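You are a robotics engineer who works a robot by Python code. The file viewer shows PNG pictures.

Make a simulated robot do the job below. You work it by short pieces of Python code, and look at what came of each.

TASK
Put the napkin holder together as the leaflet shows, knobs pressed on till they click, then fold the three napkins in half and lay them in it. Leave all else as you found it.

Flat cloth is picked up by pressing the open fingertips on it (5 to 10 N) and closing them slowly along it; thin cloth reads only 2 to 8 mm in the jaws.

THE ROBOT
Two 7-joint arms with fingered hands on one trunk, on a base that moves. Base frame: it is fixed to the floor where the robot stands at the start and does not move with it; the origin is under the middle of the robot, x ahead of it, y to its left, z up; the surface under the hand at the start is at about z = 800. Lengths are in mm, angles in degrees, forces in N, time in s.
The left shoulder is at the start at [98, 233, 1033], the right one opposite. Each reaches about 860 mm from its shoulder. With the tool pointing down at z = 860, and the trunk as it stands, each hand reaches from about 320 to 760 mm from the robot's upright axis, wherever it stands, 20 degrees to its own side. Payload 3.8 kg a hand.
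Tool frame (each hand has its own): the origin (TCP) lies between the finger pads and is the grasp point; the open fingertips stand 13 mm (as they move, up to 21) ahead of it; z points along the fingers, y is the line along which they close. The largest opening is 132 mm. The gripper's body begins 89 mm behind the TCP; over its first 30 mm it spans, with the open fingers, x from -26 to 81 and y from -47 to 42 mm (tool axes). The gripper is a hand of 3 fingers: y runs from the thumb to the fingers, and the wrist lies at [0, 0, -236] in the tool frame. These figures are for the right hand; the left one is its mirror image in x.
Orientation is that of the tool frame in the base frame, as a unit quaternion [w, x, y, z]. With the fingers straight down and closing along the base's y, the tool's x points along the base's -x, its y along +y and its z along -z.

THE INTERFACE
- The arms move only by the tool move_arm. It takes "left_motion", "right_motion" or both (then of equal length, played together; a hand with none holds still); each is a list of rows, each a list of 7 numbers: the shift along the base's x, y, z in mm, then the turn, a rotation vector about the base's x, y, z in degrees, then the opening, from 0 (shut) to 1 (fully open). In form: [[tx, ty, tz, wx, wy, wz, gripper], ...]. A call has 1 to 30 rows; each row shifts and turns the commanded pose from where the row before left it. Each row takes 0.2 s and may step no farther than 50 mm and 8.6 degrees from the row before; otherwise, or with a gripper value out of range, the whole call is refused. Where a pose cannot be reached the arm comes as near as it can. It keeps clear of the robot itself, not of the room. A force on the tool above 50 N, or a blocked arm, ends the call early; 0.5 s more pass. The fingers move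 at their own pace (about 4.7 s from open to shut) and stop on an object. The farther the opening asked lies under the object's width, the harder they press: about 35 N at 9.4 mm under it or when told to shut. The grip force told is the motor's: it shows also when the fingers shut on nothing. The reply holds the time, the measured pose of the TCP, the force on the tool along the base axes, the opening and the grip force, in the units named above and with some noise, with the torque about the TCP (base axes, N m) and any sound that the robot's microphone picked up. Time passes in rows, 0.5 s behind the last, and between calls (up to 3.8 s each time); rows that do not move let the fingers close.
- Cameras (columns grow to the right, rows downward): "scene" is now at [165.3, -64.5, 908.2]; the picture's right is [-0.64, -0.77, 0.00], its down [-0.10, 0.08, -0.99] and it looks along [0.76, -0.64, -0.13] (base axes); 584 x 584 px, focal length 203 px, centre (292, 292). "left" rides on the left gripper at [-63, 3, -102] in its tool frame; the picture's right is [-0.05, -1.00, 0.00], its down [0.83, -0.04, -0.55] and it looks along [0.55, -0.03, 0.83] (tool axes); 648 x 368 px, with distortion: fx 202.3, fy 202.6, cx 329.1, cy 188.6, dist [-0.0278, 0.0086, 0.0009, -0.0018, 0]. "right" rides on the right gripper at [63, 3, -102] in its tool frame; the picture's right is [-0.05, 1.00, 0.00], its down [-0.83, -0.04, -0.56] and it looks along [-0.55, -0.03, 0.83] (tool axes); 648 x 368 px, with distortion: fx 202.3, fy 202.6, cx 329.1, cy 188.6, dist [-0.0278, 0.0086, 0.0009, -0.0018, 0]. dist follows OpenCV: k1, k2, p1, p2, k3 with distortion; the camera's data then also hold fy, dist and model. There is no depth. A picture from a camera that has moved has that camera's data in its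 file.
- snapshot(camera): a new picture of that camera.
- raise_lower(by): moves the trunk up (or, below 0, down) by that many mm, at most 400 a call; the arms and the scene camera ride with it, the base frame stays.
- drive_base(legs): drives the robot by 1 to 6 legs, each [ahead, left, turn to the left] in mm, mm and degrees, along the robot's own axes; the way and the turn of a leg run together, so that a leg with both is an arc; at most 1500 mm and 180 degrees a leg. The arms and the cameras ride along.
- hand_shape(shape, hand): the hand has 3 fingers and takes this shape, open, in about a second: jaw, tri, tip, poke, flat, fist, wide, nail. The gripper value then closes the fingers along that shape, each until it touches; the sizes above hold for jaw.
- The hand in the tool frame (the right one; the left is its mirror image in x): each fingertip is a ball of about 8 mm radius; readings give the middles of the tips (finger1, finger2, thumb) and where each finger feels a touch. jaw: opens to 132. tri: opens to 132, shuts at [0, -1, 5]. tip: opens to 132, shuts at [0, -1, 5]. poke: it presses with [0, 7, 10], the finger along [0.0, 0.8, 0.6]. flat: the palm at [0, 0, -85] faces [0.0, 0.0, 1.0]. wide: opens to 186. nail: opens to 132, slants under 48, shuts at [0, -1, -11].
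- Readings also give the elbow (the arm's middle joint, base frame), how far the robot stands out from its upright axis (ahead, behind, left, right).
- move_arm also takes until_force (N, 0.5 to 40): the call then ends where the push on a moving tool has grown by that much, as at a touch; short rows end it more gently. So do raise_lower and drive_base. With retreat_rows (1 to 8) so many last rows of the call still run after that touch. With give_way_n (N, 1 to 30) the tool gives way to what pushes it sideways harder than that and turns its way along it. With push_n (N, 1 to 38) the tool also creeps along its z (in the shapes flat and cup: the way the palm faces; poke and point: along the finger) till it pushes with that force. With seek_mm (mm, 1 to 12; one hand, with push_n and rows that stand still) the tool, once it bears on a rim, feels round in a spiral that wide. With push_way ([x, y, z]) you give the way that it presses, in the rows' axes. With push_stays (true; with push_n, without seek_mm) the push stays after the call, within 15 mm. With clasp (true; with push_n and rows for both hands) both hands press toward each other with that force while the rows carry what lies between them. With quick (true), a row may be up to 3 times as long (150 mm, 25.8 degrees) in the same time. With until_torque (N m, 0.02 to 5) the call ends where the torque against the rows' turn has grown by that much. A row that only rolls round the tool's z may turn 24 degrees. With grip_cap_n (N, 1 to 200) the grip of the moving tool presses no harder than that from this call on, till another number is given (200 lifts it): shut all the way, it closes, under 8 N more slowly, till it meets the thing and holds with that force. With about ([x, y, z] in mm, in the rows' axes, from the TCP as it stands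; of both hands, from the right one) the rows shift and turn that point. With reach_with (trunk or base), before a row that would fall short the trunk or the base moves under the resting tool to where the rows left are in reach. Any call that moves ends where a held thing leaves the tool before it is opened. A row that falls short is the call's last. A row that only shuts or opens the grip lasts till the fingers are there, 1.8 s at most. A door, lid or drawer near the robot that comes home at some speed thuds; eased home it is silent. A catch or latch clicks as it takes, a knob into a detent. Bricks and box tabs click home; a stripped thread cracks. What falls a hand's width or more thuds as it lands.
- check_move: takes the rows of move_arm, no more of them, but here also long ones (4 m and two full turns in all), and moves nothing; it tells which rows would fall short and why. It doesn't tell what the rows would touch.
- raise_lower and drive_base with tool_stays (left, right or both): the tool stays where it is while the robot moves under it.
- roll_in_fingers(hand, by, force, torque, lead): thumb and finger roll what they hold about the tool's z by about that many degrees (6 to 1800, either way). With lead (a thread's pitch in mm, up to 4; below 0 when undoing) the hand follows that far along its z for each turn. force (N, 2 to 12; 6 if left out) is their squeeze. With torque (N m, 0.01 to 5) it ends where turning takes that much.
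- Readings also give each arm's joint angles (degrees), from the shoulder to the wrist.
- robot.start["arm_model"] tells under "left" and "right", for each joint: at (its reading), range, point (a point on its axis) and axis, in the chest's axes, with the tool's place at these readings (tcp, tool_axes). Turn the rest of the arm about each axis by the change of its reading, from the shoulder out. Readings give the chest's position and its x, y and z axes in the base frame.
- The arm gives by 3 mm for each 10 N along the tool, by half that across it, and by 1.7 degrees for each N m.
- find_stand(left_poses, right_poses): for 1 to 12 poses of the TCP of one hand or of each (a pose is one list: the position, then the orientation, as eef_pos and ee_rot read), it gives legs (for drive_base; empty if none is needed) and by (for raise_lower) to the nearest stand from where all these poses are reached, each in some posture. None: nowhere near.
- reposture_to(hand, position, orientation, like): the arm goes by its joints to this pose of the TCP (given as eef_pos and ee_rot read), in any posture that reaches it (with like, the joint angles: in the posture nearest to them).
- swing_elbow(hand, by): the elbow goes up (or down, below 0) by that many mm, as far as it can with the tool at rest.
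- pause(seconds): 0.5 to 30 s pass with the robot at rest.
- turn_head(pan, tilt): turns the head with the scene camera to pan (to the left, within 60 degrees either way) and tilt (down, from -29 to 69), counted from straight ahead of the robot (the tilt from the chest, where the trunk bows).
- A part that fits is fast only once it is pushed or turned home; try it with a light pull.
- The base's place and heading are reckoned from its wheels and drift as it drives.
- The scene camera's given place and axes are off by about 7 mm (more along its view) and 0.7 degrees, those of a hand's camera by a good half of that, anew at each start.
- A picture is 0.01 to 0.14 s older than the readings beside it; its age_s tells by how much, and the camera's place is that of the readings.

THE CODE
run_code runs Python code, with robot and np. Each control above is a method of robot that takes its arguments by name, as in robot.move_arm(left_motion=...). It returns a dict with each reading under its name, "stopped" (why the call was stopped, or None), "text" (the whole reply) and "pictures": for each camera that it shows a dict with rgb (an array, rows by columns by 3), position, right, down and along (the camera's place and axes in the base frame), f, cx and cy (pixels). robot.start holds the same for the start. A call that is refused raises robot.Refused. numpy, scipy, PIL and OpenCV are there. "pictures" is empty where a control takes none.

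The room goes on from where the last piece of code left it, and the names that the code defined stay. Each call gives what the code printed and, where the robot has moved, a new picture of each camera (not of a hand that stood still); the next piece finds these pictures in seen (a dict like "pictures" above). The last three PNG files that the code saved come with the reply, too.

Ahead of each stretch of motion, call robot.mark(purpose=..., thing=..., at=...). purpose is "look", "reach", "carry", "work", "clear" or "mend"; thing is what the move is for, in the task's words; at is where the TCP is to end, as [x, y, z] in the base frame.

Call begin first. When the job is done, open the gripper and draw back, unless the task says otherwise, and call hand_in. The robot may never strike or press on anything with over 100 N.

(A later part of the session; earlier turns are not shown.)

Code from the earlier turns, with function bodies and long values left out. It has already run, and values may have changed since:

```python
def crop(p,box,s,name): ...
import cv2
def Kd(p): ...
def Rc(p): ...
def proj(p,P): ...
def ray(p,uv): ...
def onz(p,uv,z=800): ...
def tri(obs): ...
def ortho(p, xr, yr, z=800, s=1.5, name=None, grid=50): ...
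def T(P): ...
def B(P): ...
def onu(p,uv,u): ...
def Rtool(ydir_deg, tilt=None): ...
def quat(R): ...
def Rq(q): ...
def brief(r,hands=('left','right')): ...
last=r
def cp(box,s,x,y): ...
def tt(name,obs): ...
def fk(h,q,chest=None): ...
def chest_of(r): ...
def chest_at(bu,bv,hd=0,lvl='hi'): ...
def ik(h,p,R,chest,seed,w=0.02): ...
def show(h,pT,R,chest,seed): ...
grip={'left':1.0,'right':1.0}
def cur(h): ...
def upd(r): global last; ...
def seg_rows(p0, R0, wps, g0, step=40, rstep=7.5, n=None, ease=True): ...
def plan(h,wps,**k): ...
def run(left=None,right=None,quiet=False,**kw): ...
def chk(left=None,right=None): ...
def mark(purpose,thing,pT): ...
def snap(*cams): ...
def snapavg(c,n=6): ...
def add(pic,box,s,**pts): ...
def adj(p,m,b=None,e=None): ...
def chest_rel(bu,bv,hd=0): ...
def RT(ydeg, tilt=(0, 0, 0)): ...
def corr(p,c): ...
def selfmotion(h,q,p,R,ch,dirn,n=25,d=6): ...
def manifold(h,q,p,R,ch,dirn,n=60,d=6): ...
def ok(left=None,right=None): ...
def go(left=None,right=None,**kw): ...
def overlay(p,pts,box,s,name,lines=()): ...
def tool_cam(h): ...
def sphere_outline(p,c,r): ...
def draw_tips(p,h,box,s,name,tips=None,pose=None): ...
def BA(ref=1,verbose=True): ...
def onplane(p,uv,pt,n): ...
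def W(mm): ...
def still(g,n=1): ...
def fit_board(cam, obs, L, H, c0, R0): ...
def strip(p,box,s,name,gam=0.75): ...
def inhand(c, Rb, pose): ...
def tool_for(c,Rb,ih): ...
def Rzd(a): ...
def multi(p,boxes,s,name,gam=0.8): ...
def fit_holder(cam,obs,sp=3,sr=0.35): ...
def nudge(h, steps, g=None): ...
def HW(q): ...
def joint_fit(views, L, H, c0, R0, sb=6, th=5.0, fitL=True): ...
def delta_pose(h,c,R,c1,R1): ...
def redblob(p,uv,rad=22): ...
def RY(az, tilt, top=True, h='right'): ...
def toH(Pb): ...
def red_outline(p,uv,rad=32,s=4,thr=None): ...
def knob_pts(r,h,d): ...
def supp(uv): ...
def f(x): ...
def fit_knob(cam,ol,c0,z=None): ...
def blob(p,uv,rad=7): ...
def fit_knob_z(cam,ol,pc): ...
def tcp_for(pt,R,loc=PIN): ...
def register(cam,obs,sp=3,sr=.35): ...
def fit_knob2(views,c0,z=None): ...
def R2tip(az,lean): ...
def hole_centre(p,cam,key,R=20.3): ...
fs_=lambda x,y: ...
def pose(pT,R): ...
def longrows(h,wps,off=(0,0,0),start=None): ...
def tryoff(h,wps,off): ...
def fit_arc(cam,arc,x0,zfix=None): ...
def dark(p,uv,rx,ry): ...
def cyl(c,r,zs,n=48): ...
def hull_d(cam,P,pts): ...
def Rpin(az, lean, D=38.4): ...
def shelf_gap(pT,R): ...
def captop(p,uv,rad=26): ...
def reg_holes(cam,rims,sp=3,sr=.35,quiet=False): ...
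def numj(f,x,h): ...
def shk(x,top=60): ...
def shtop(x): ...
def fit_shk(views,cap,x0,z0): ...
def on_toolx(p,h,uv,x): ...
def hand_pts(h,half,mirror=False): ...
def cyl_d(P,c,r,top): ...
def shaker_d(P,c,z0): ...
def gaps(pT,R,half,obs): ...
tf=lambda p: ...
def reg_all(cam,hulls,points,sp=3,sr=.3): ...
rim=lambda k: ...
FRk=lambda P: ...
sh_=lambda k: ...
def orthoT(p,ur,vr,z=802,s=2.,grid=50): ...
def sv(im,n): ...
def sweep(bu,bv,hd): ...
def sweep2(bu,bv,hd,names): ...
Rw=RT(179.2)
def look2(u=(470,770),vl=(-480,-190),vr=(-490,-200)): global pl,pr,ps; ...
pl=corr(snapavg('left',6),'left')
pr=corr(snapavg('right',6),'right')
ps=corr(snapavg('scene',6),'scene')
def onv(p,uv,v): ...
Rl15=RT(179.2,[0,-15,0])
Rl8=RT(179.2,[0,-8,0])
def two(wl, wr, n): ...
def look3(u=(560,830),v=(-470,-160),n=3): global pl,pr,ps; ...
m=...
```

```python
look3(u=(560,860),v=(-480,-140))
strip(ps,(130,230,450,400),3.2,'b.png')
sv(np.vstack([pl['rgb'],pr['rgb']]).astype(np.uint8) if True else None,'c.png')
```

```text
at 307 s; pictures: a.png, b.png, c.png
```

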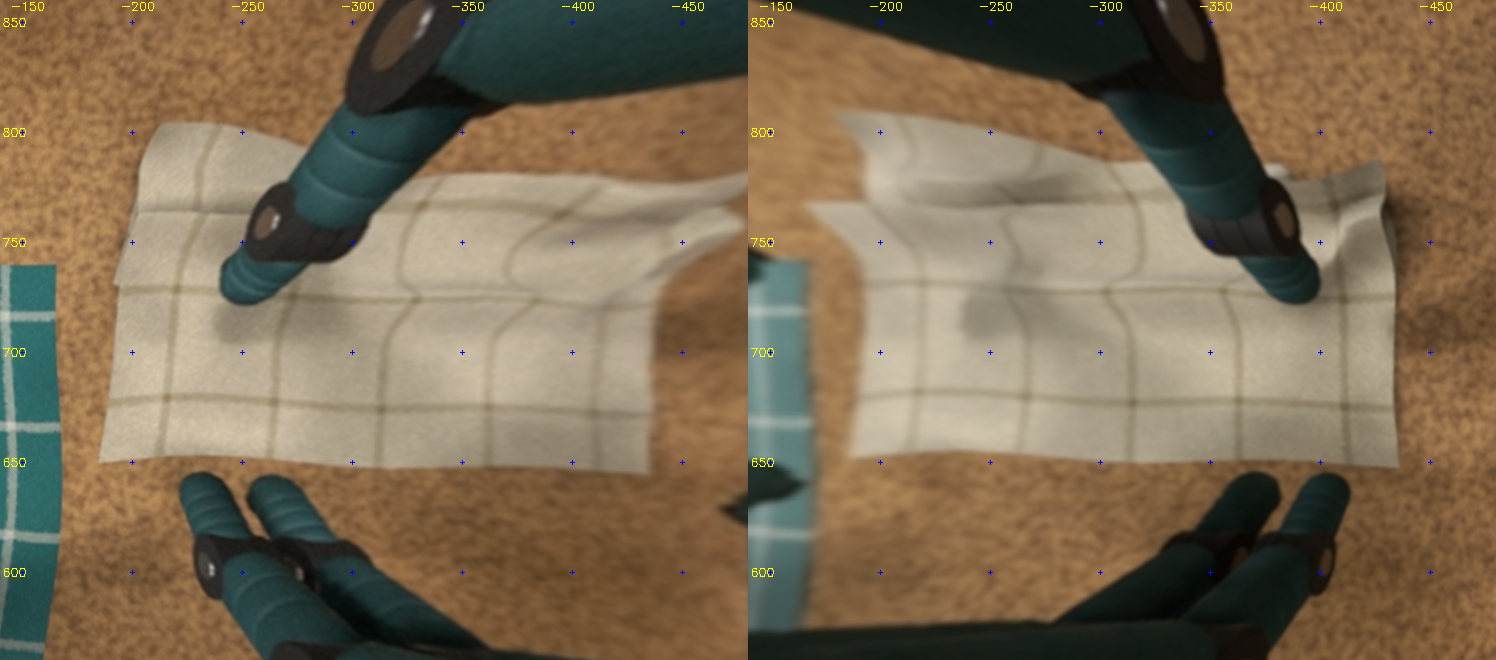

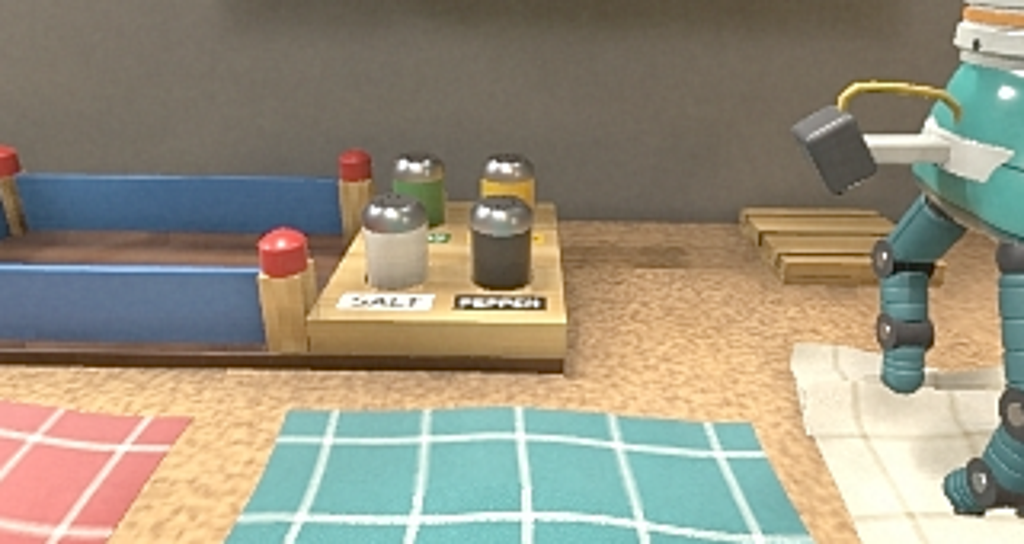

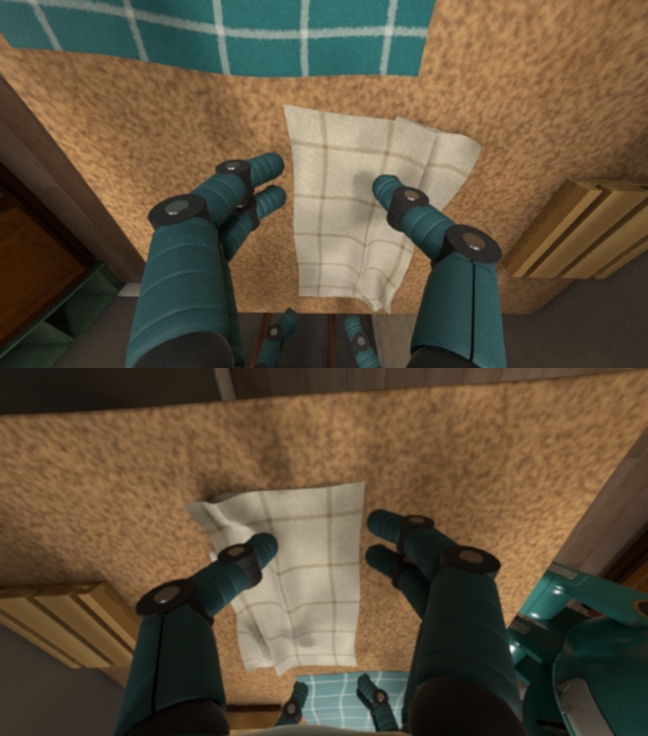

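```python
mark('mend','white napkin',[684,-223,815])
m=two([([684,-223,819],Rw,W(54))],[([681,-411,819],Rw,W(54))],(2,))
r=go(**m)
ws=[54,54,54,50,46,42,38,34,30,26,22,18,14,10,5,0,0,0]
rows=[[0,0,0,0,0,0,W(w)] for w in ws]
r=run(left=rows,right=[list(x) for x in rows],push_n=8,grip_cap_n=14)
print(last['left_fingertips'],last['right_fingertips'])
look3(u=(560,860),v=(-480,-140))
sv(np.hstack([cv2.resize(pl['rgb'][80:330,210:480],None,fx=2.6,fy=2.6,interpolation=cv2.INTER_CUBIC),cv2.resize(pr['rgb'][80:330,180:450],None,fx=2.6,fy=2.6,interpolation=cv2.INTER_CUBIC)]),'b.png')
```

```text
t 308.3 stopped None base [215.1, -124.0, -20.8] chest [227.5, -125.7, 1149.5] out [510.0, 280.0, 320.0, 600.0] travel [-444.0, 37.0]
left T [ 683.6 -222.8  818.4] F [0.1 0.  0. ] tq [0.02, 0.04, 0.0] w 54.0 g 0.0 j [102.2, -0.4, -80.6, 55.2, -94.7, 80.5, 75.5] el [ 589.4   56.4 1106.1]
right T [ 681.1 -411.2  818.6] F [ 0.2 -0.3 -0.1] tq [0.08, 0.04, 0.0] w 52.8 g 0.0 j [52.6, 79.6, -45.3, 106.1, -99.2, 81.1, 39.2] el [ 431.8 -568.9 1106. ]
  > left joints allow a turn about the tool's z of: [240.0, -100.0]
  > right joints allow a turn about the tool's z of: [130.0, -210.0]
t 315.4 stopped None base [215.1, -124.0, -20.8] chest [226.5, -124.5, 1149.4] out [490.0, 280.0, 320.0, 600.0] travel [-444.0, 37.0]
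left T [ 682.4 -223.1  812.6] F [-2.8  1.4  8.9] tq [0.07, 0.1, 0.03] w 5.5 g 14.2 j [101.7, -1.1, -80.9, 53.9, -94.7, 80.1, 74.8] el [ 587.3   53.4 1101.9]
right T [ 679.2 -411.   813.9] F [-3.2 -0.6  6.4] tq [0.1, 0.13, 0.03] w 9.7 g 14.0 j [52.1, 79.2, -45.5, 105.8, -99.5, 80.7, 39.0] el [ 431.5 -568.2 1103. ]
  > left_mean force: [-0.76, 1.19, 7.33]
  > left_touch: [[-10.3, 6.6, 13.2], [13.2, 5.0, 13.4], -]
  > right_mean force: [-3.07, 0.23, 7.49]
  > left joints allow a turn about the tool's z of: [240.0, -100.0]
  > right joints allow a turn about the tool's z of: [130.0, -210.0]
[[-12.6, 9.0, 4.2], [12.1, 7.0, 3.2], [0.0, -5.2, 1.5]] [[11.9, 10.6, 3.5], [-12.0, 8.2, 3.4], [0.1, -4.3, -0.6]]
at 315 s; pictures: scene, right, left, a.png, b.png
```

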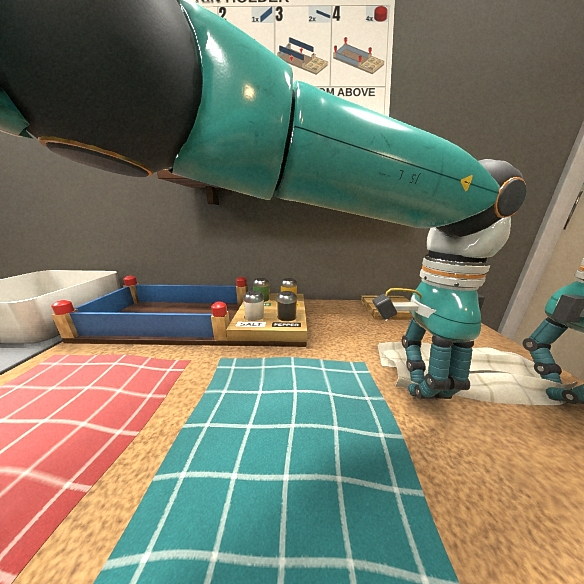

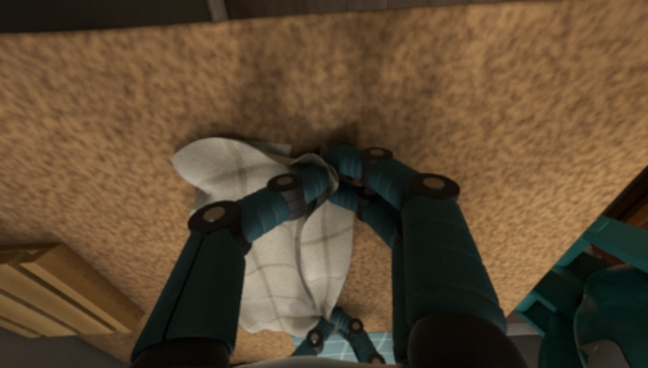

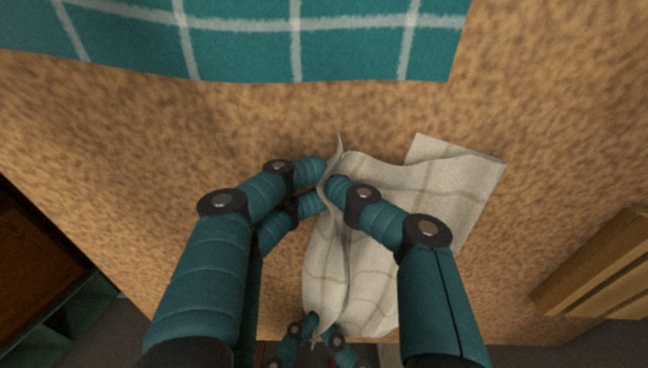

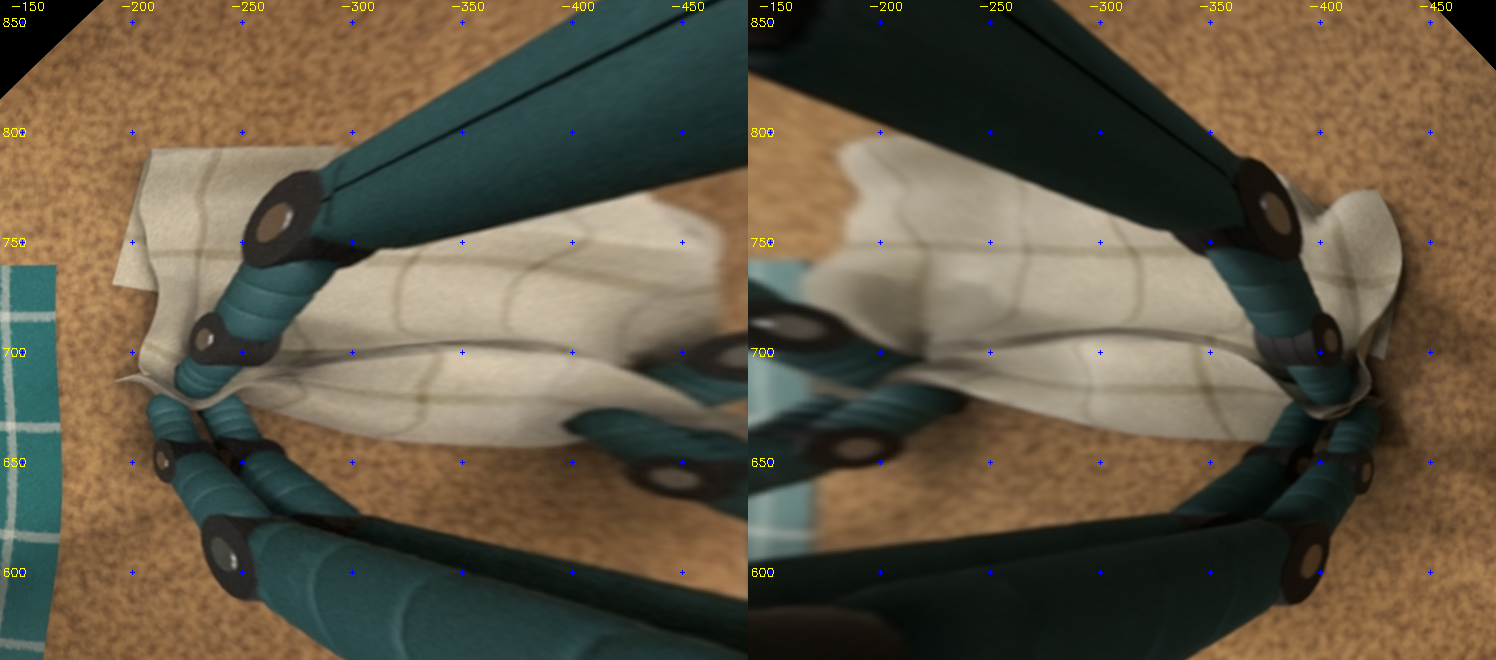

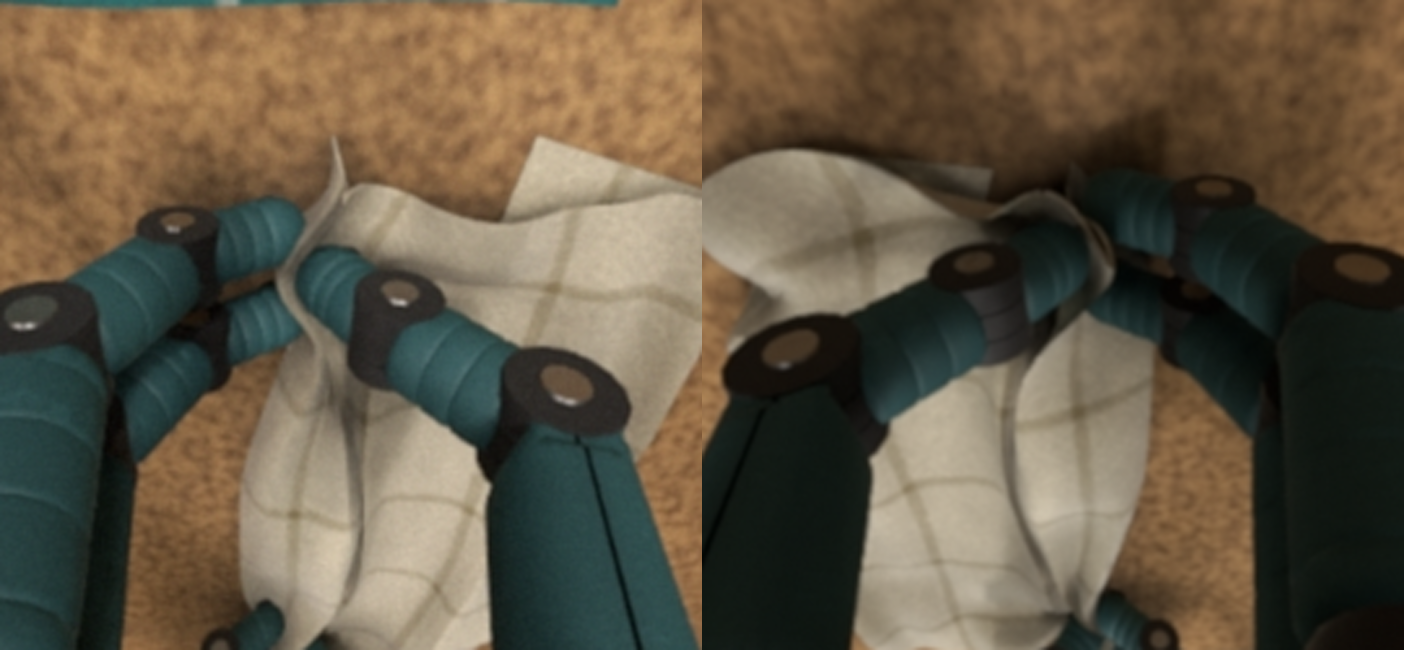

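```python
def L(a,y=179.2): return RT(y,[0,-a,0])
for uu,a,ue in [(750,22,590),(765,25,600)]:
    wl=[([690,-223,870],L(5),0),([uu-20,-223,960],L(a-6),0),([uu,-223,1010],L(a),0),([uu-10,-223,990],L(a),0),([ue+8,-223,842],L(0),0),([ue,-223,836],L(0),0)]
    wr=[([p[0]-2,-411,p[2]],R,g) for p,R,g in wl]
    m=two(wl,wr,(3,4,3,1,9,1))
    chk(**m)
```

```text
every row is in reach
left fingertips at the last pose, as now bent (base frame): [[472.0, -401.0, 829.0], [465.0, -424.0, 830.0], [481.0, -417.0, 832.0]]
right fingertips at the last pose, as now bent (base frame): [[394.0, -598.0, 830.0], [405.0, -577.0, 830.0], [412.0, -593.0, 833.0]]
every row is in reach
left fingertips at the last pose, as now bent (base frame): [[482.0, -404.0, 829.0], [475.0, -427.0, 830.0], [490.0, -420.0, 832.0]]
right fingertips at the last pose, as now bent (base frame): [[404.0, -602.0, 830.0], [414.0, -580.0, 830.0], [422.0, -596.0, 833.0]]
at 315 s; pictures: scene
```

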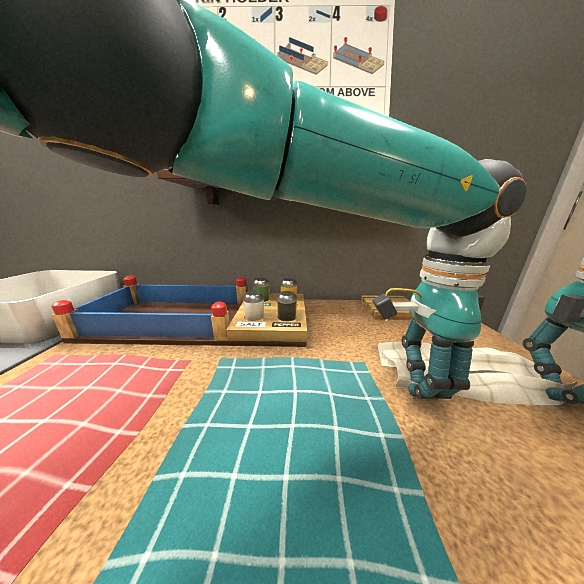

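```python
uu,a=762,24
wl=[([684,-223,835],L(0),0),([695,-223,880],L(6),0),([uu-22,-223,965],L(a-6),0),([uu,-223,1008],L(a),0)]
wr=[([p[0]-2,-411,p[2]],R,g) for p,R,g in wl]
mark('mend','white napkin',[uu,-223,1008])
r=go(**two(wl,wr,(2,2,4,3)))
pl=corr(r['pictures']['left'],'left'); pr=corr(r['pictures']['right'],'right'); ps=corr(r['pictures']['scene'],'scene')
strip(ps,(330,200,584,420),4,'b.png')
```

```text
t 318.0 stopped None base [215.1, -124.0, -20.8] chest [227.5, -125.6, 1149.4] out [560.0, 280.0, 310.0, 600.0] travel [-444.0, 37.0]
left T [ 763.7 -223.  1004.8] F [ 0.2  0.1 -0.1] tq [-0.03, 0.07, -0.02] w 4.4 g 14.1 j [120.9, 7.9, -78.2, 64.2, -101.4, 84.8, 81.5] el [ 594.6   67.8 1222.1]
right T [ 761.9 -411.4 1004.8] F [-0.2 -1.1  0.7] tq [0.19, -0.04, 0.09] w 5.7 g 14.5 j [62.3, 88.9, -32.5, 111.4, -98.8, 80.1, 41.7] el [ 420.3 -575.4 1173.1]
  > left joints allow a turn about the tool's z of: [250.0, -90.0]
  > right joints allow a turn about the tool's z of: [130.0, -210.0]
Traceback (most recent call last):
  File "code186", line 6, in <module>
    pl=corr(r['pictures']['left'],'left'); pr=corr(r['pictures']['right'],'right'); ps=corr(r['pictures']['scene'],'scene')
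            ~~~~~~~~~~~~~^^^^^^^^
KeyError: 'left'
at 318 s; pictures: scene, right, left
```

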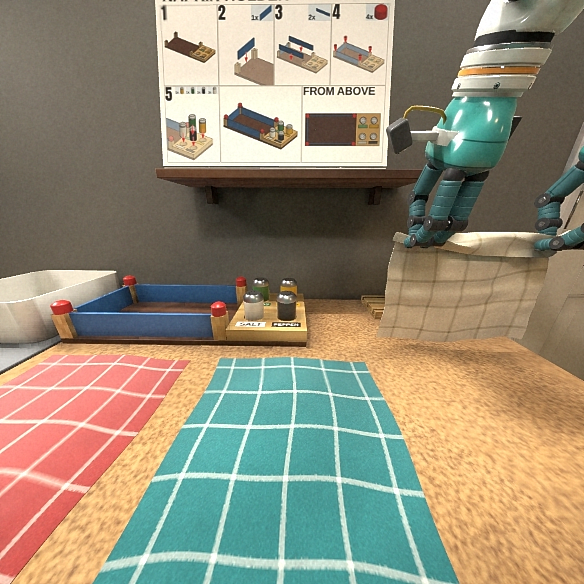

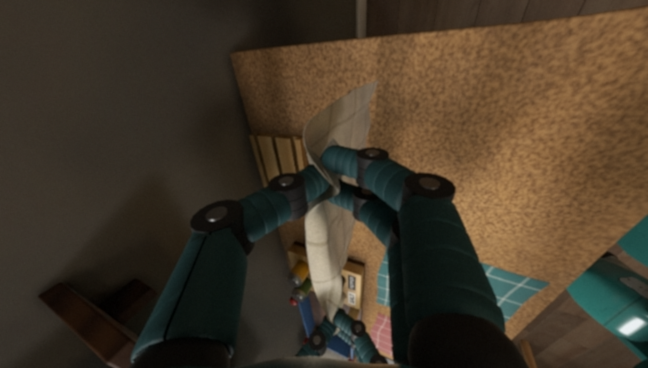

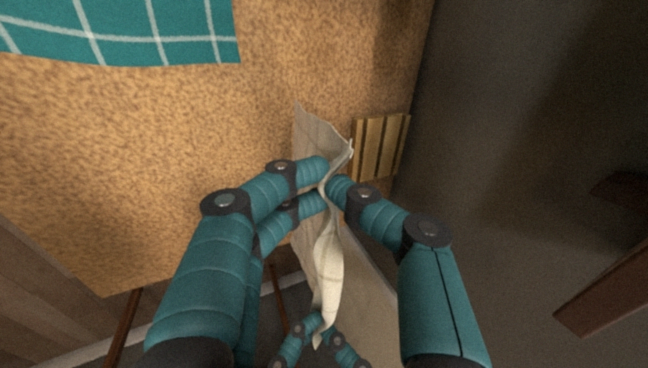

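```python
wl=[([752,-223,992],L(23),0),([715,-223,962],L(18),0),([606,-223,850],L(0),0),([594,-223,836],L(0),0)]
wr=[([p[0]-2,-411,p[2]],R,g) for p,R,g in wl]
mark('mend','white napkin',[594,-223,836])
r=go(**two(wl,wr,(2,3,8,2)))
look3(u=(500,830),v=(-480,-140))
strip(ps,(330,280,584,500),4,'b.png')
```

```text
t 321.7 stopped None base [215.1, -124.0, -20.8] chest [227.0, -125.3, 1150.4] out [420.0, 280.0, 320.0, 630.0] travel [-444.0, 37.0]
left T [ 593.8 -222.5  835.1] F [ 0.3 -0.2 -0.2] tq [0.02, 0.04, 0.0] w 4.4 g 14.0 j [103.3, 3.3, -81.9, 78.3, -95.8, 81.6, 95.2] el [ 598.3   72.5 1117.9]
right T [ 591.1 -411.1  835.9] F [ 0.2  0.2 -0.2] tq [0.02, 0.04, 0.0] w 5.7 g 14.1 j [42.2, 94.9, -42.6, 125.5, -96.3, 72.1, 47.3] el [ 373.3 -592.  1167. ]
  > left joints allow a turn about the tool's z of: [260.0, -80.0]
  > right joints allow a turn about the tool's z of: [120.0, -220.0]
at 322 s; pictures: scene, right, left, a.png, b.png
```

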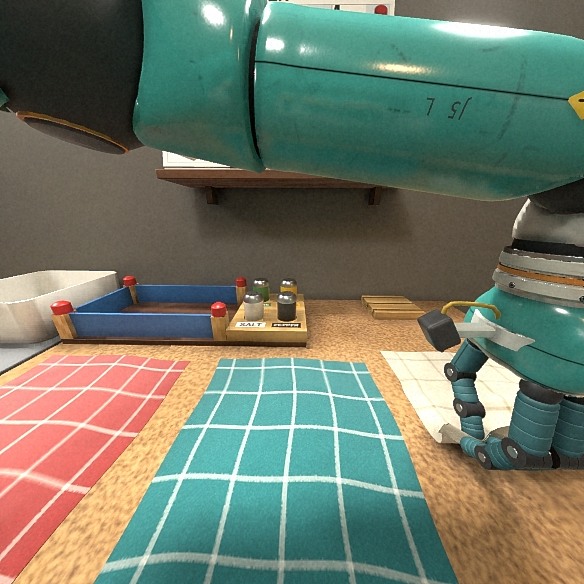

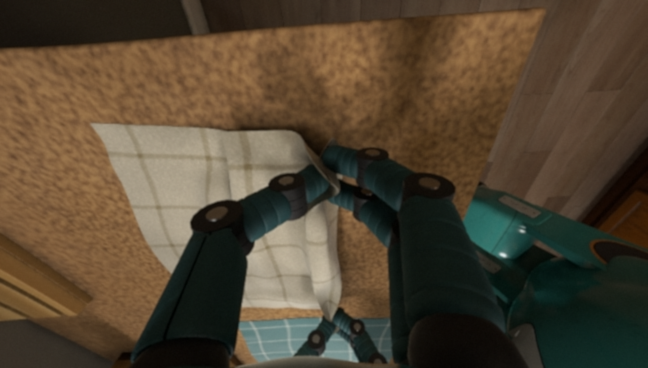

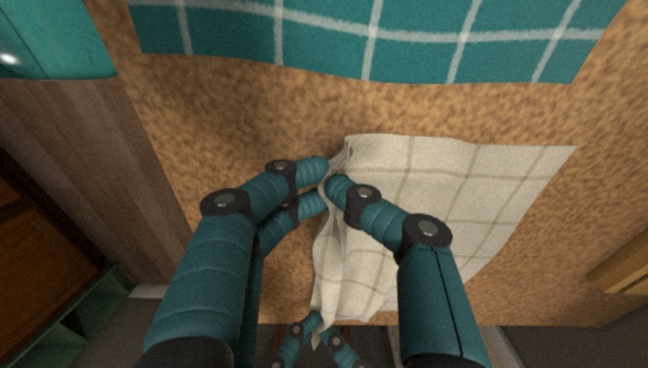

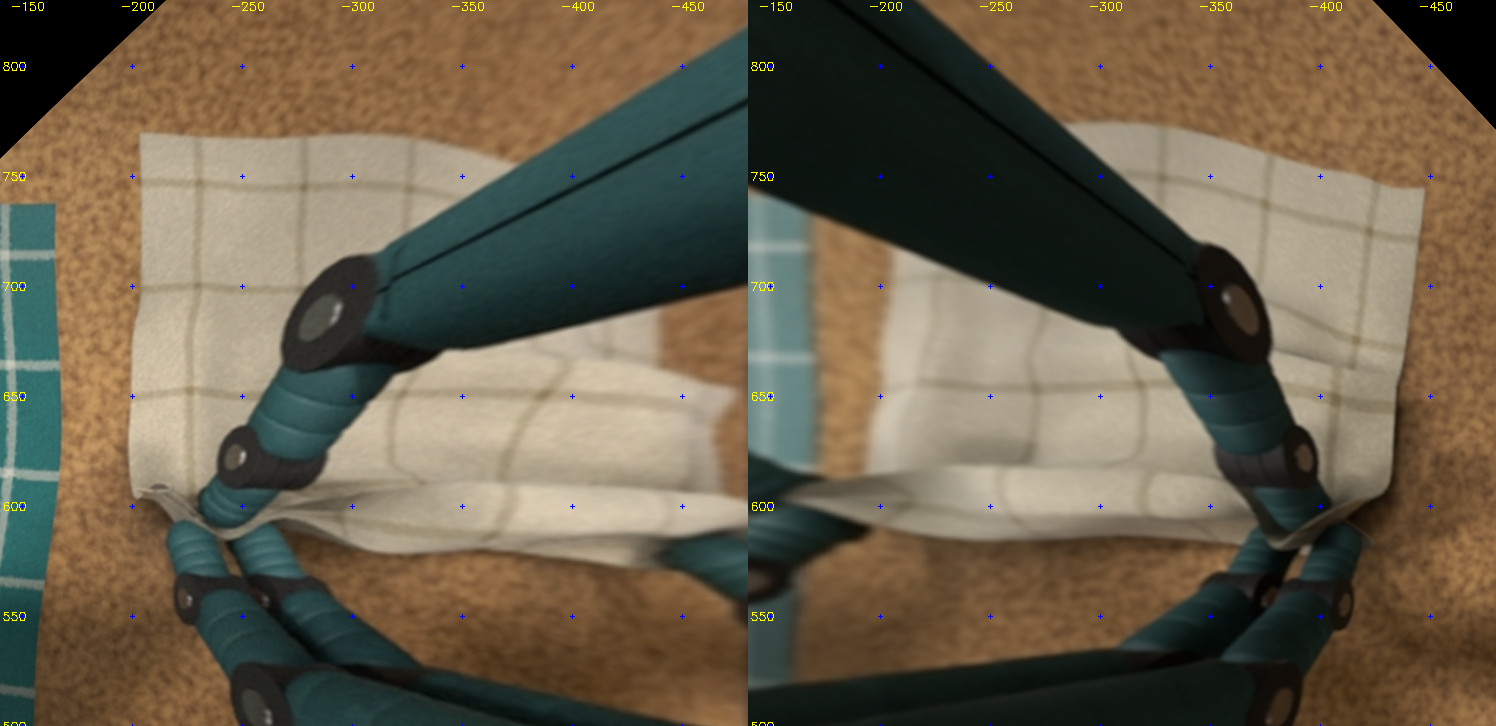

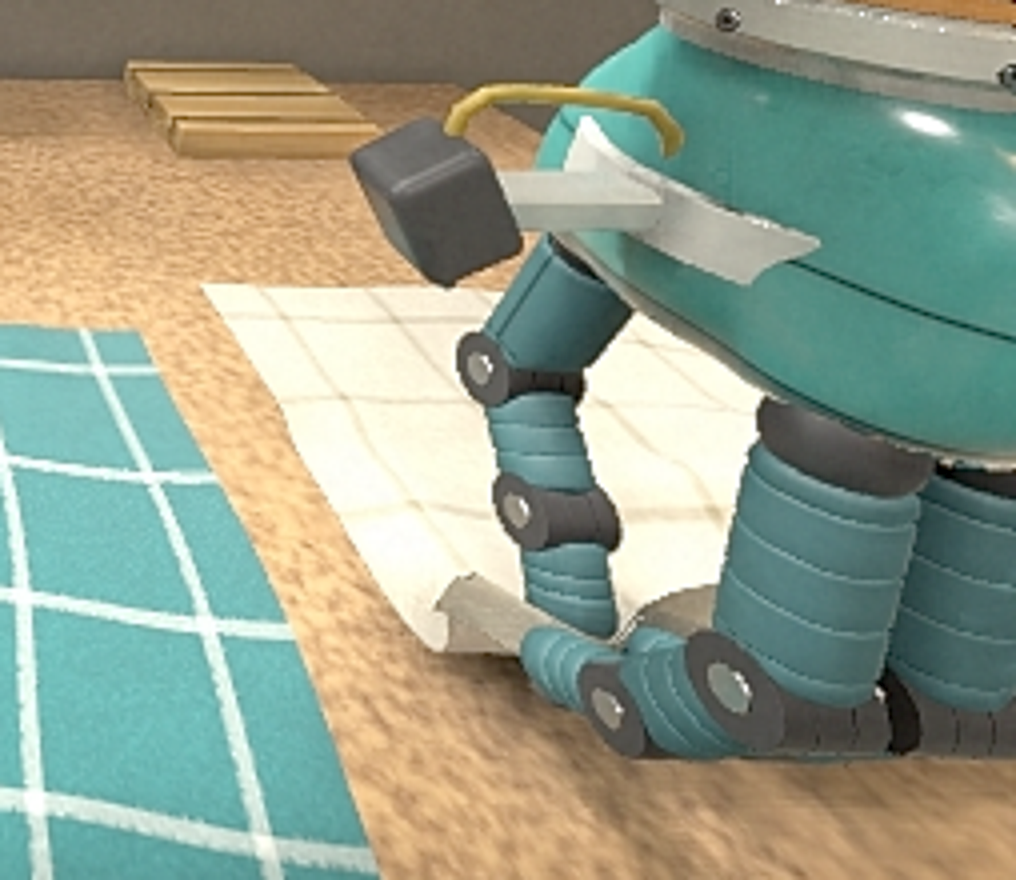

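```python
wl=[([563,-223,836],L(0),0)]
wr=[([560,-411,836],L(0),0)]
mark('mend','white napkin',[563,-223,836])
r=go(**two(wl,wr,(3,)))
look3(u=(480,810),v=(-480,-140))
```

```text
t 322.9 stopped None base [215.1, -124.0, -20.8] chest [227.3, -125.4, 1150.1] out [420.0, 280.0, 320.0, 630.0] travel [-444.0, 37.0]
left T [ 562.2 -223.1  836.1] F [ 0.  -0.3 -0.4] tq [0.04, 0.01, -0.01] w 4.4 g 13.6 j [103.5, 2.9, -82.2, 83.6, -96.5, 81.9, 101.1] el [ 597.2   69.9 1118.1]
right T [ 559.8 -410.2  835. ] F [ 0.1  0.  -0.3] tq [0.01, 0.02, 0.0] w 5.7 g 14.1 j [38.4, 100.1, -42.5, 131.1, -96.6, 67.6, 49.1] el [ 356.9 -593.7 1189. ]
  > left joints allow a turn about the tool's z of: [270.0, -70.0]
  > right joints allow a turn about the tool's z of: [120.0, -220.0]
at 323 s; pictures: scene, right, left, a.png
```

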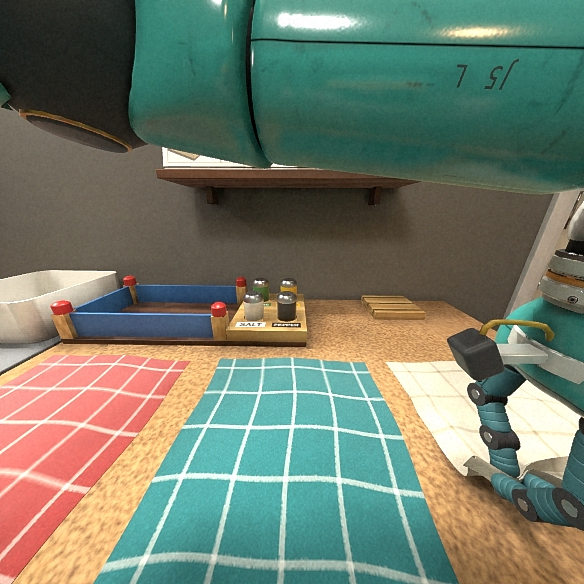

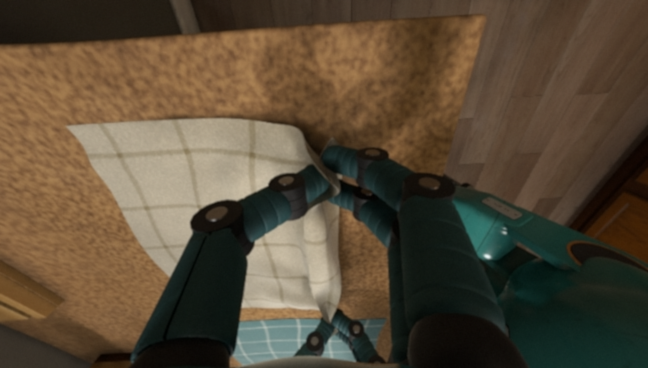

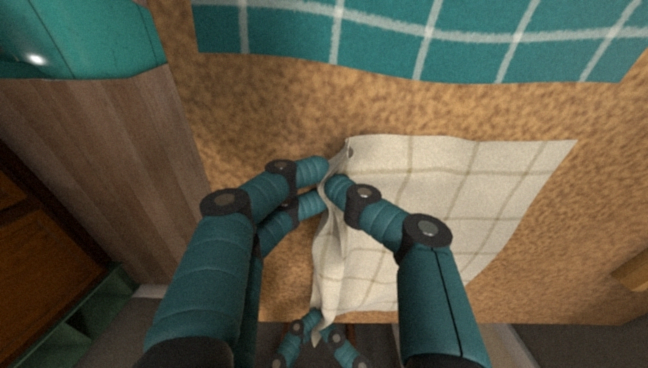

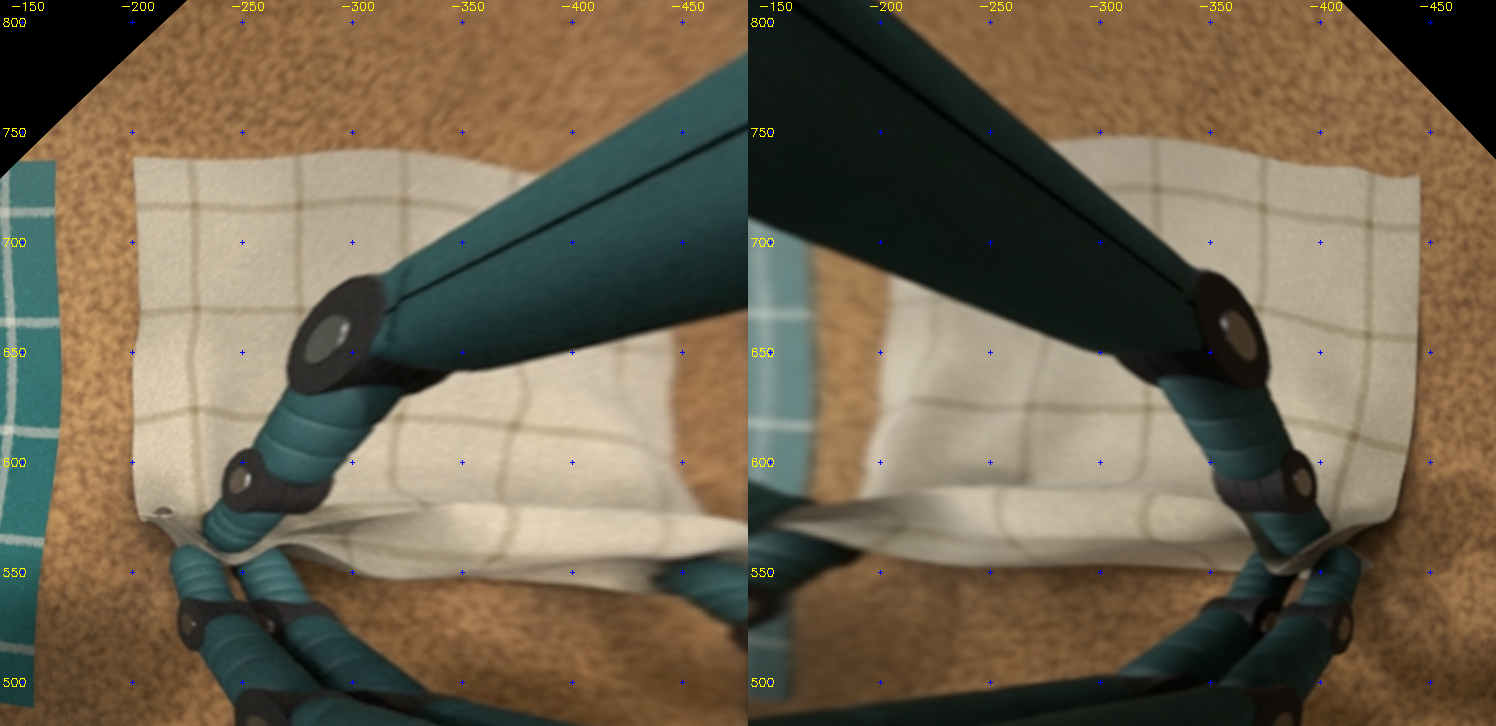

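```python
wl=[([563,-223,836],L(0),W(20)),([563,-223,836],L(0),W(54)),([570,-225,856],L(0),W(54))]
wr=[([560,-411,836],L(0),W(20)),([560,-411,836],L(0),W(54)),([567,-413,856],L(0),W(54))]
mark('mend','white napkin',[570,-225,856])
r=go(**two(wl,wr,(1,1,2)))
look3(u=(460,790),v=(-480,-140))
strip(ps,(330,300,584,584),3.5,'b.png',gam=1.3)
```

```text
t 324.7 stopped None base [215.1, -124.0, -20.8] chest [227.2, -125.5, 1150.0] out [420.0, 280.0, 320.0, 630.0] travel [-444.0, 37.0]
left T [ 570.1 -225.1  856.3] F [ 0.2  0.2 -0.2] tq [-0.01, 0.06, 0.0] w 53.4 g 0.0 j [105.3, 3.4, -80.3, 82.8, -94.6, 83.4, 99.9] el [ 598.9   70.4 1129. ]
right T [ 567.2 -413.8  856.4] F [ 0.4 -0.1  0.1] tq [0.02, 0.06, -0.01] w 53.8 g 0.1 j [39.8, 102.3, -40.6, 130.8, -92.6, 68.4, 47.2] el [ 353.9 -591.9 1203.2]
  > left joints allow a turn about the tool's z of: [270.0, -70.0]
  > right joints allow a turn about the tool's z of: [120.0, -220.0]
at 325 s; pictures: scene, right, left, a.png, b.png
```

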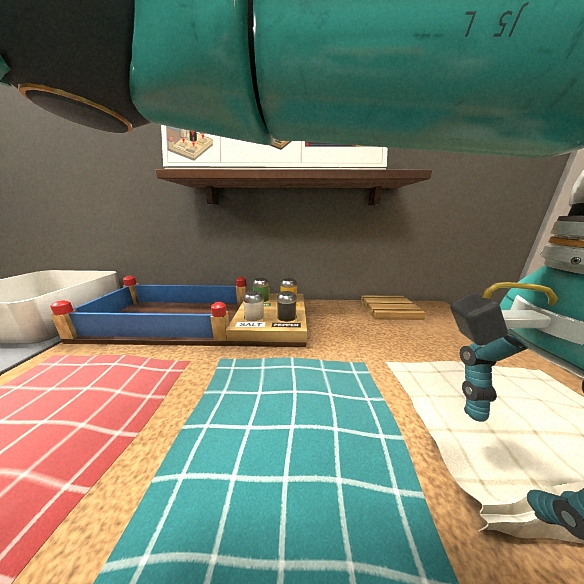

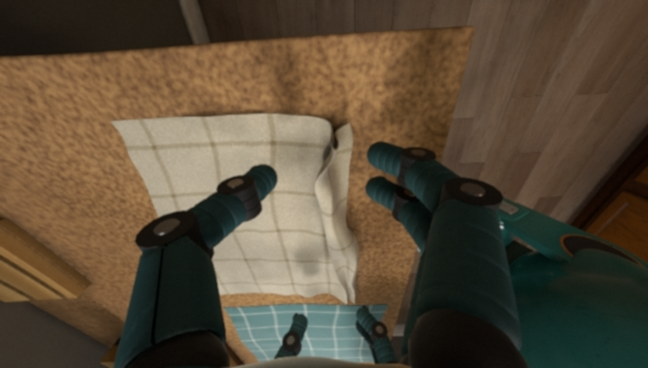

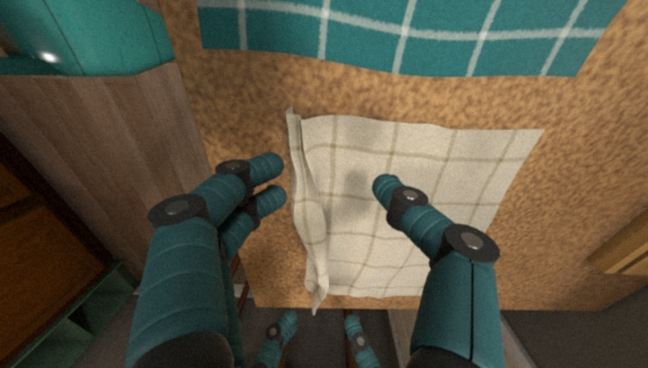

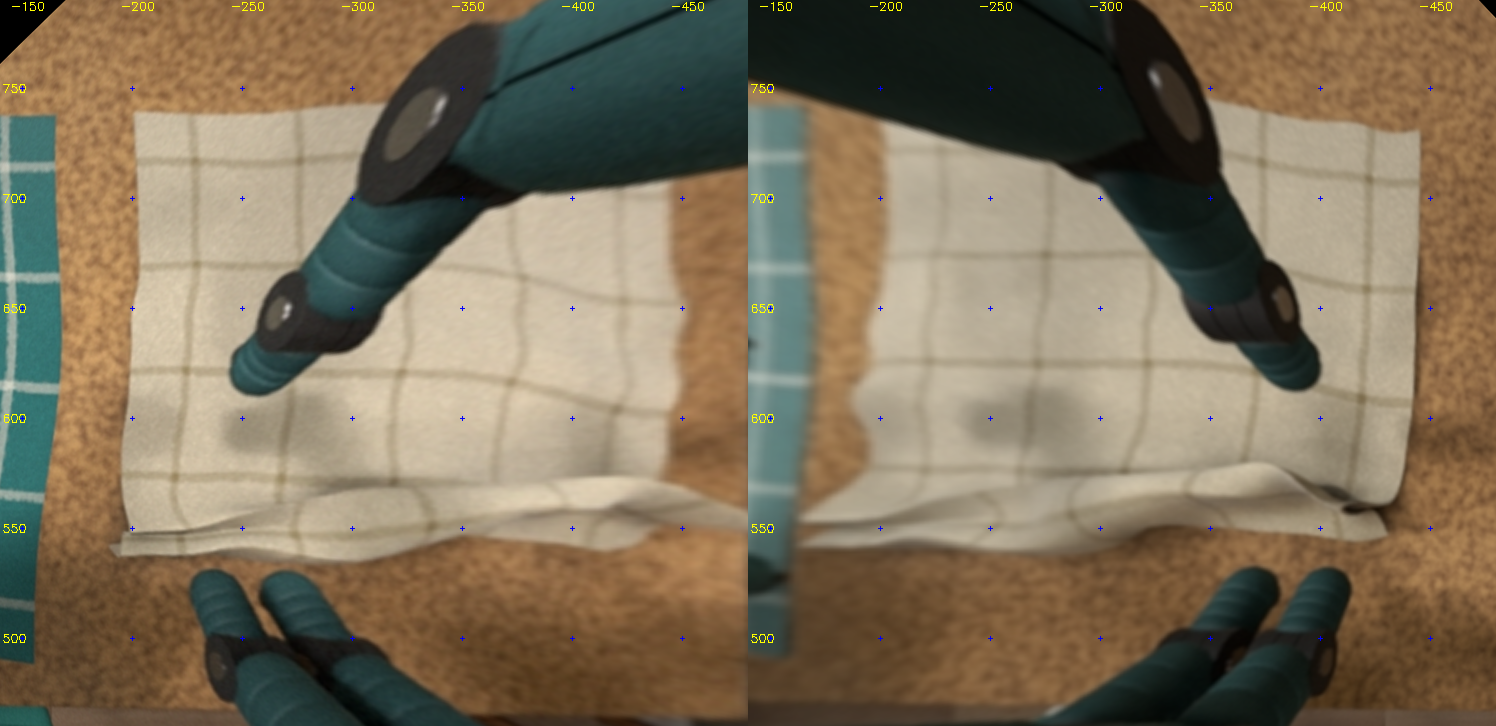

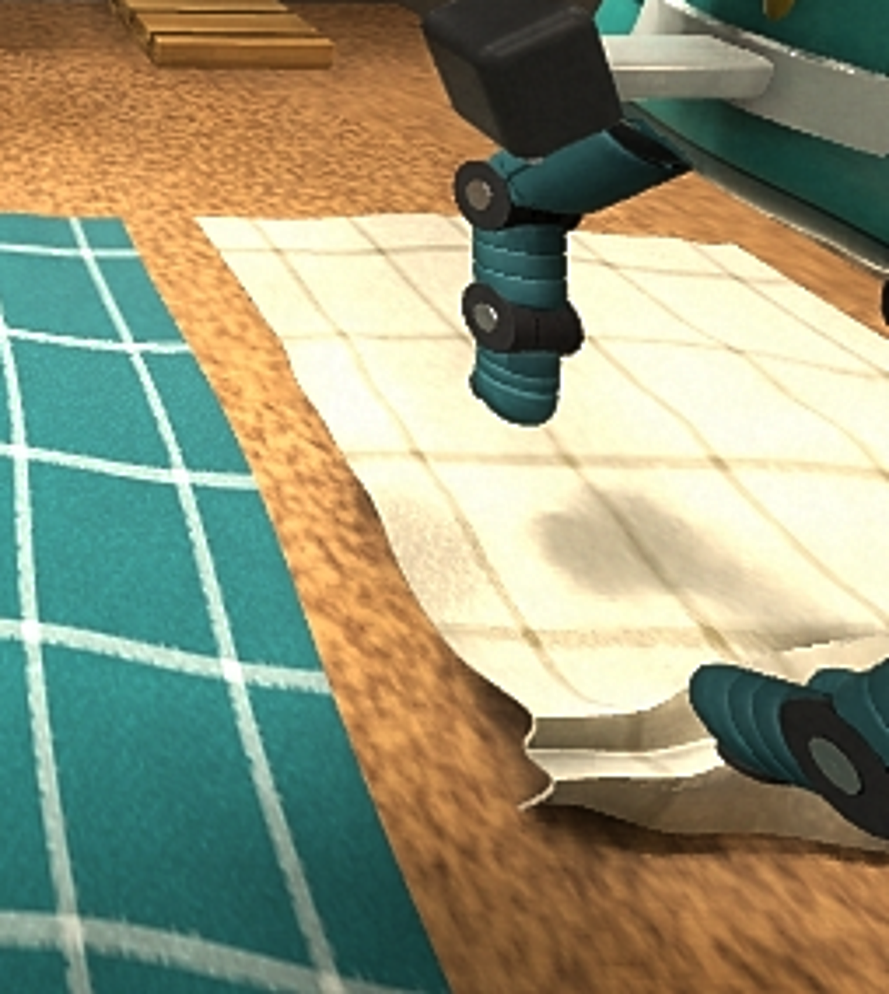

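```python
wl=[([612,-226,850],L(0),W(54)),([619,-226,830],L(0),W(54)),([618.5,-226,820],L(0),W(54))]
wr=[([625,-418,850],L(0),W(54)),([630,-418,822],L(0),W(54)),([608.5,-418,819.5],L(0),W(54))]
mark('reach','white napkin',[618.5,-226,815])
r=go(**two(wl,wr,(2,2,2)))
look3(u=(480,770),v=(-480,-160))
sv(np.hstack([cv2.resize(pl['rgb'][80:330,210:480],None,fx=2.6,fy=2.6,interpolation=cv2.INTER_CUBIC),cv2.resize(pr['rgb'][80:330,180:450],None,fx=2.6,fy=2.6,interpolation=cv2.INTER_CUBIC)]),'b.png')
```

```text
t 326.2 stopped None base [215.1, -124.0, -20.8] chest [227.2, -125.5, 1150.1] out [450.0, 280.0, 320.0, 620.0] travel [-444.0, 37.0]
left T [ 619.5 -226.2  819.4] F [-0.  -0.2  0.1] tq [0.05, 0.01, 0.01] w 53.4 g 0.0 j [102.2, 1.7, -82.6, 71.0, -95.8, 80.3, 88.9] el [ 594.    66.7 1109. ]
right T [ 608.7 -417.4  820. ] F [ 0.1 -0.4  0.1] tq [0.08, 0.02, 0.0] w 54.0 g 0.0 j [41.6, 91.1, -42.1, 120.8, -98.2, 73.1, 44.9] el [ 380.1 -590.3 1146. ]
  > left joints allow a turn about the tool's z of: [260.0, -80.0]
  > right joints allow a turn about the tool's z of: [130.0, -210.0]
at 326 s; pictures: scene, right, left, a.png, b.png
```

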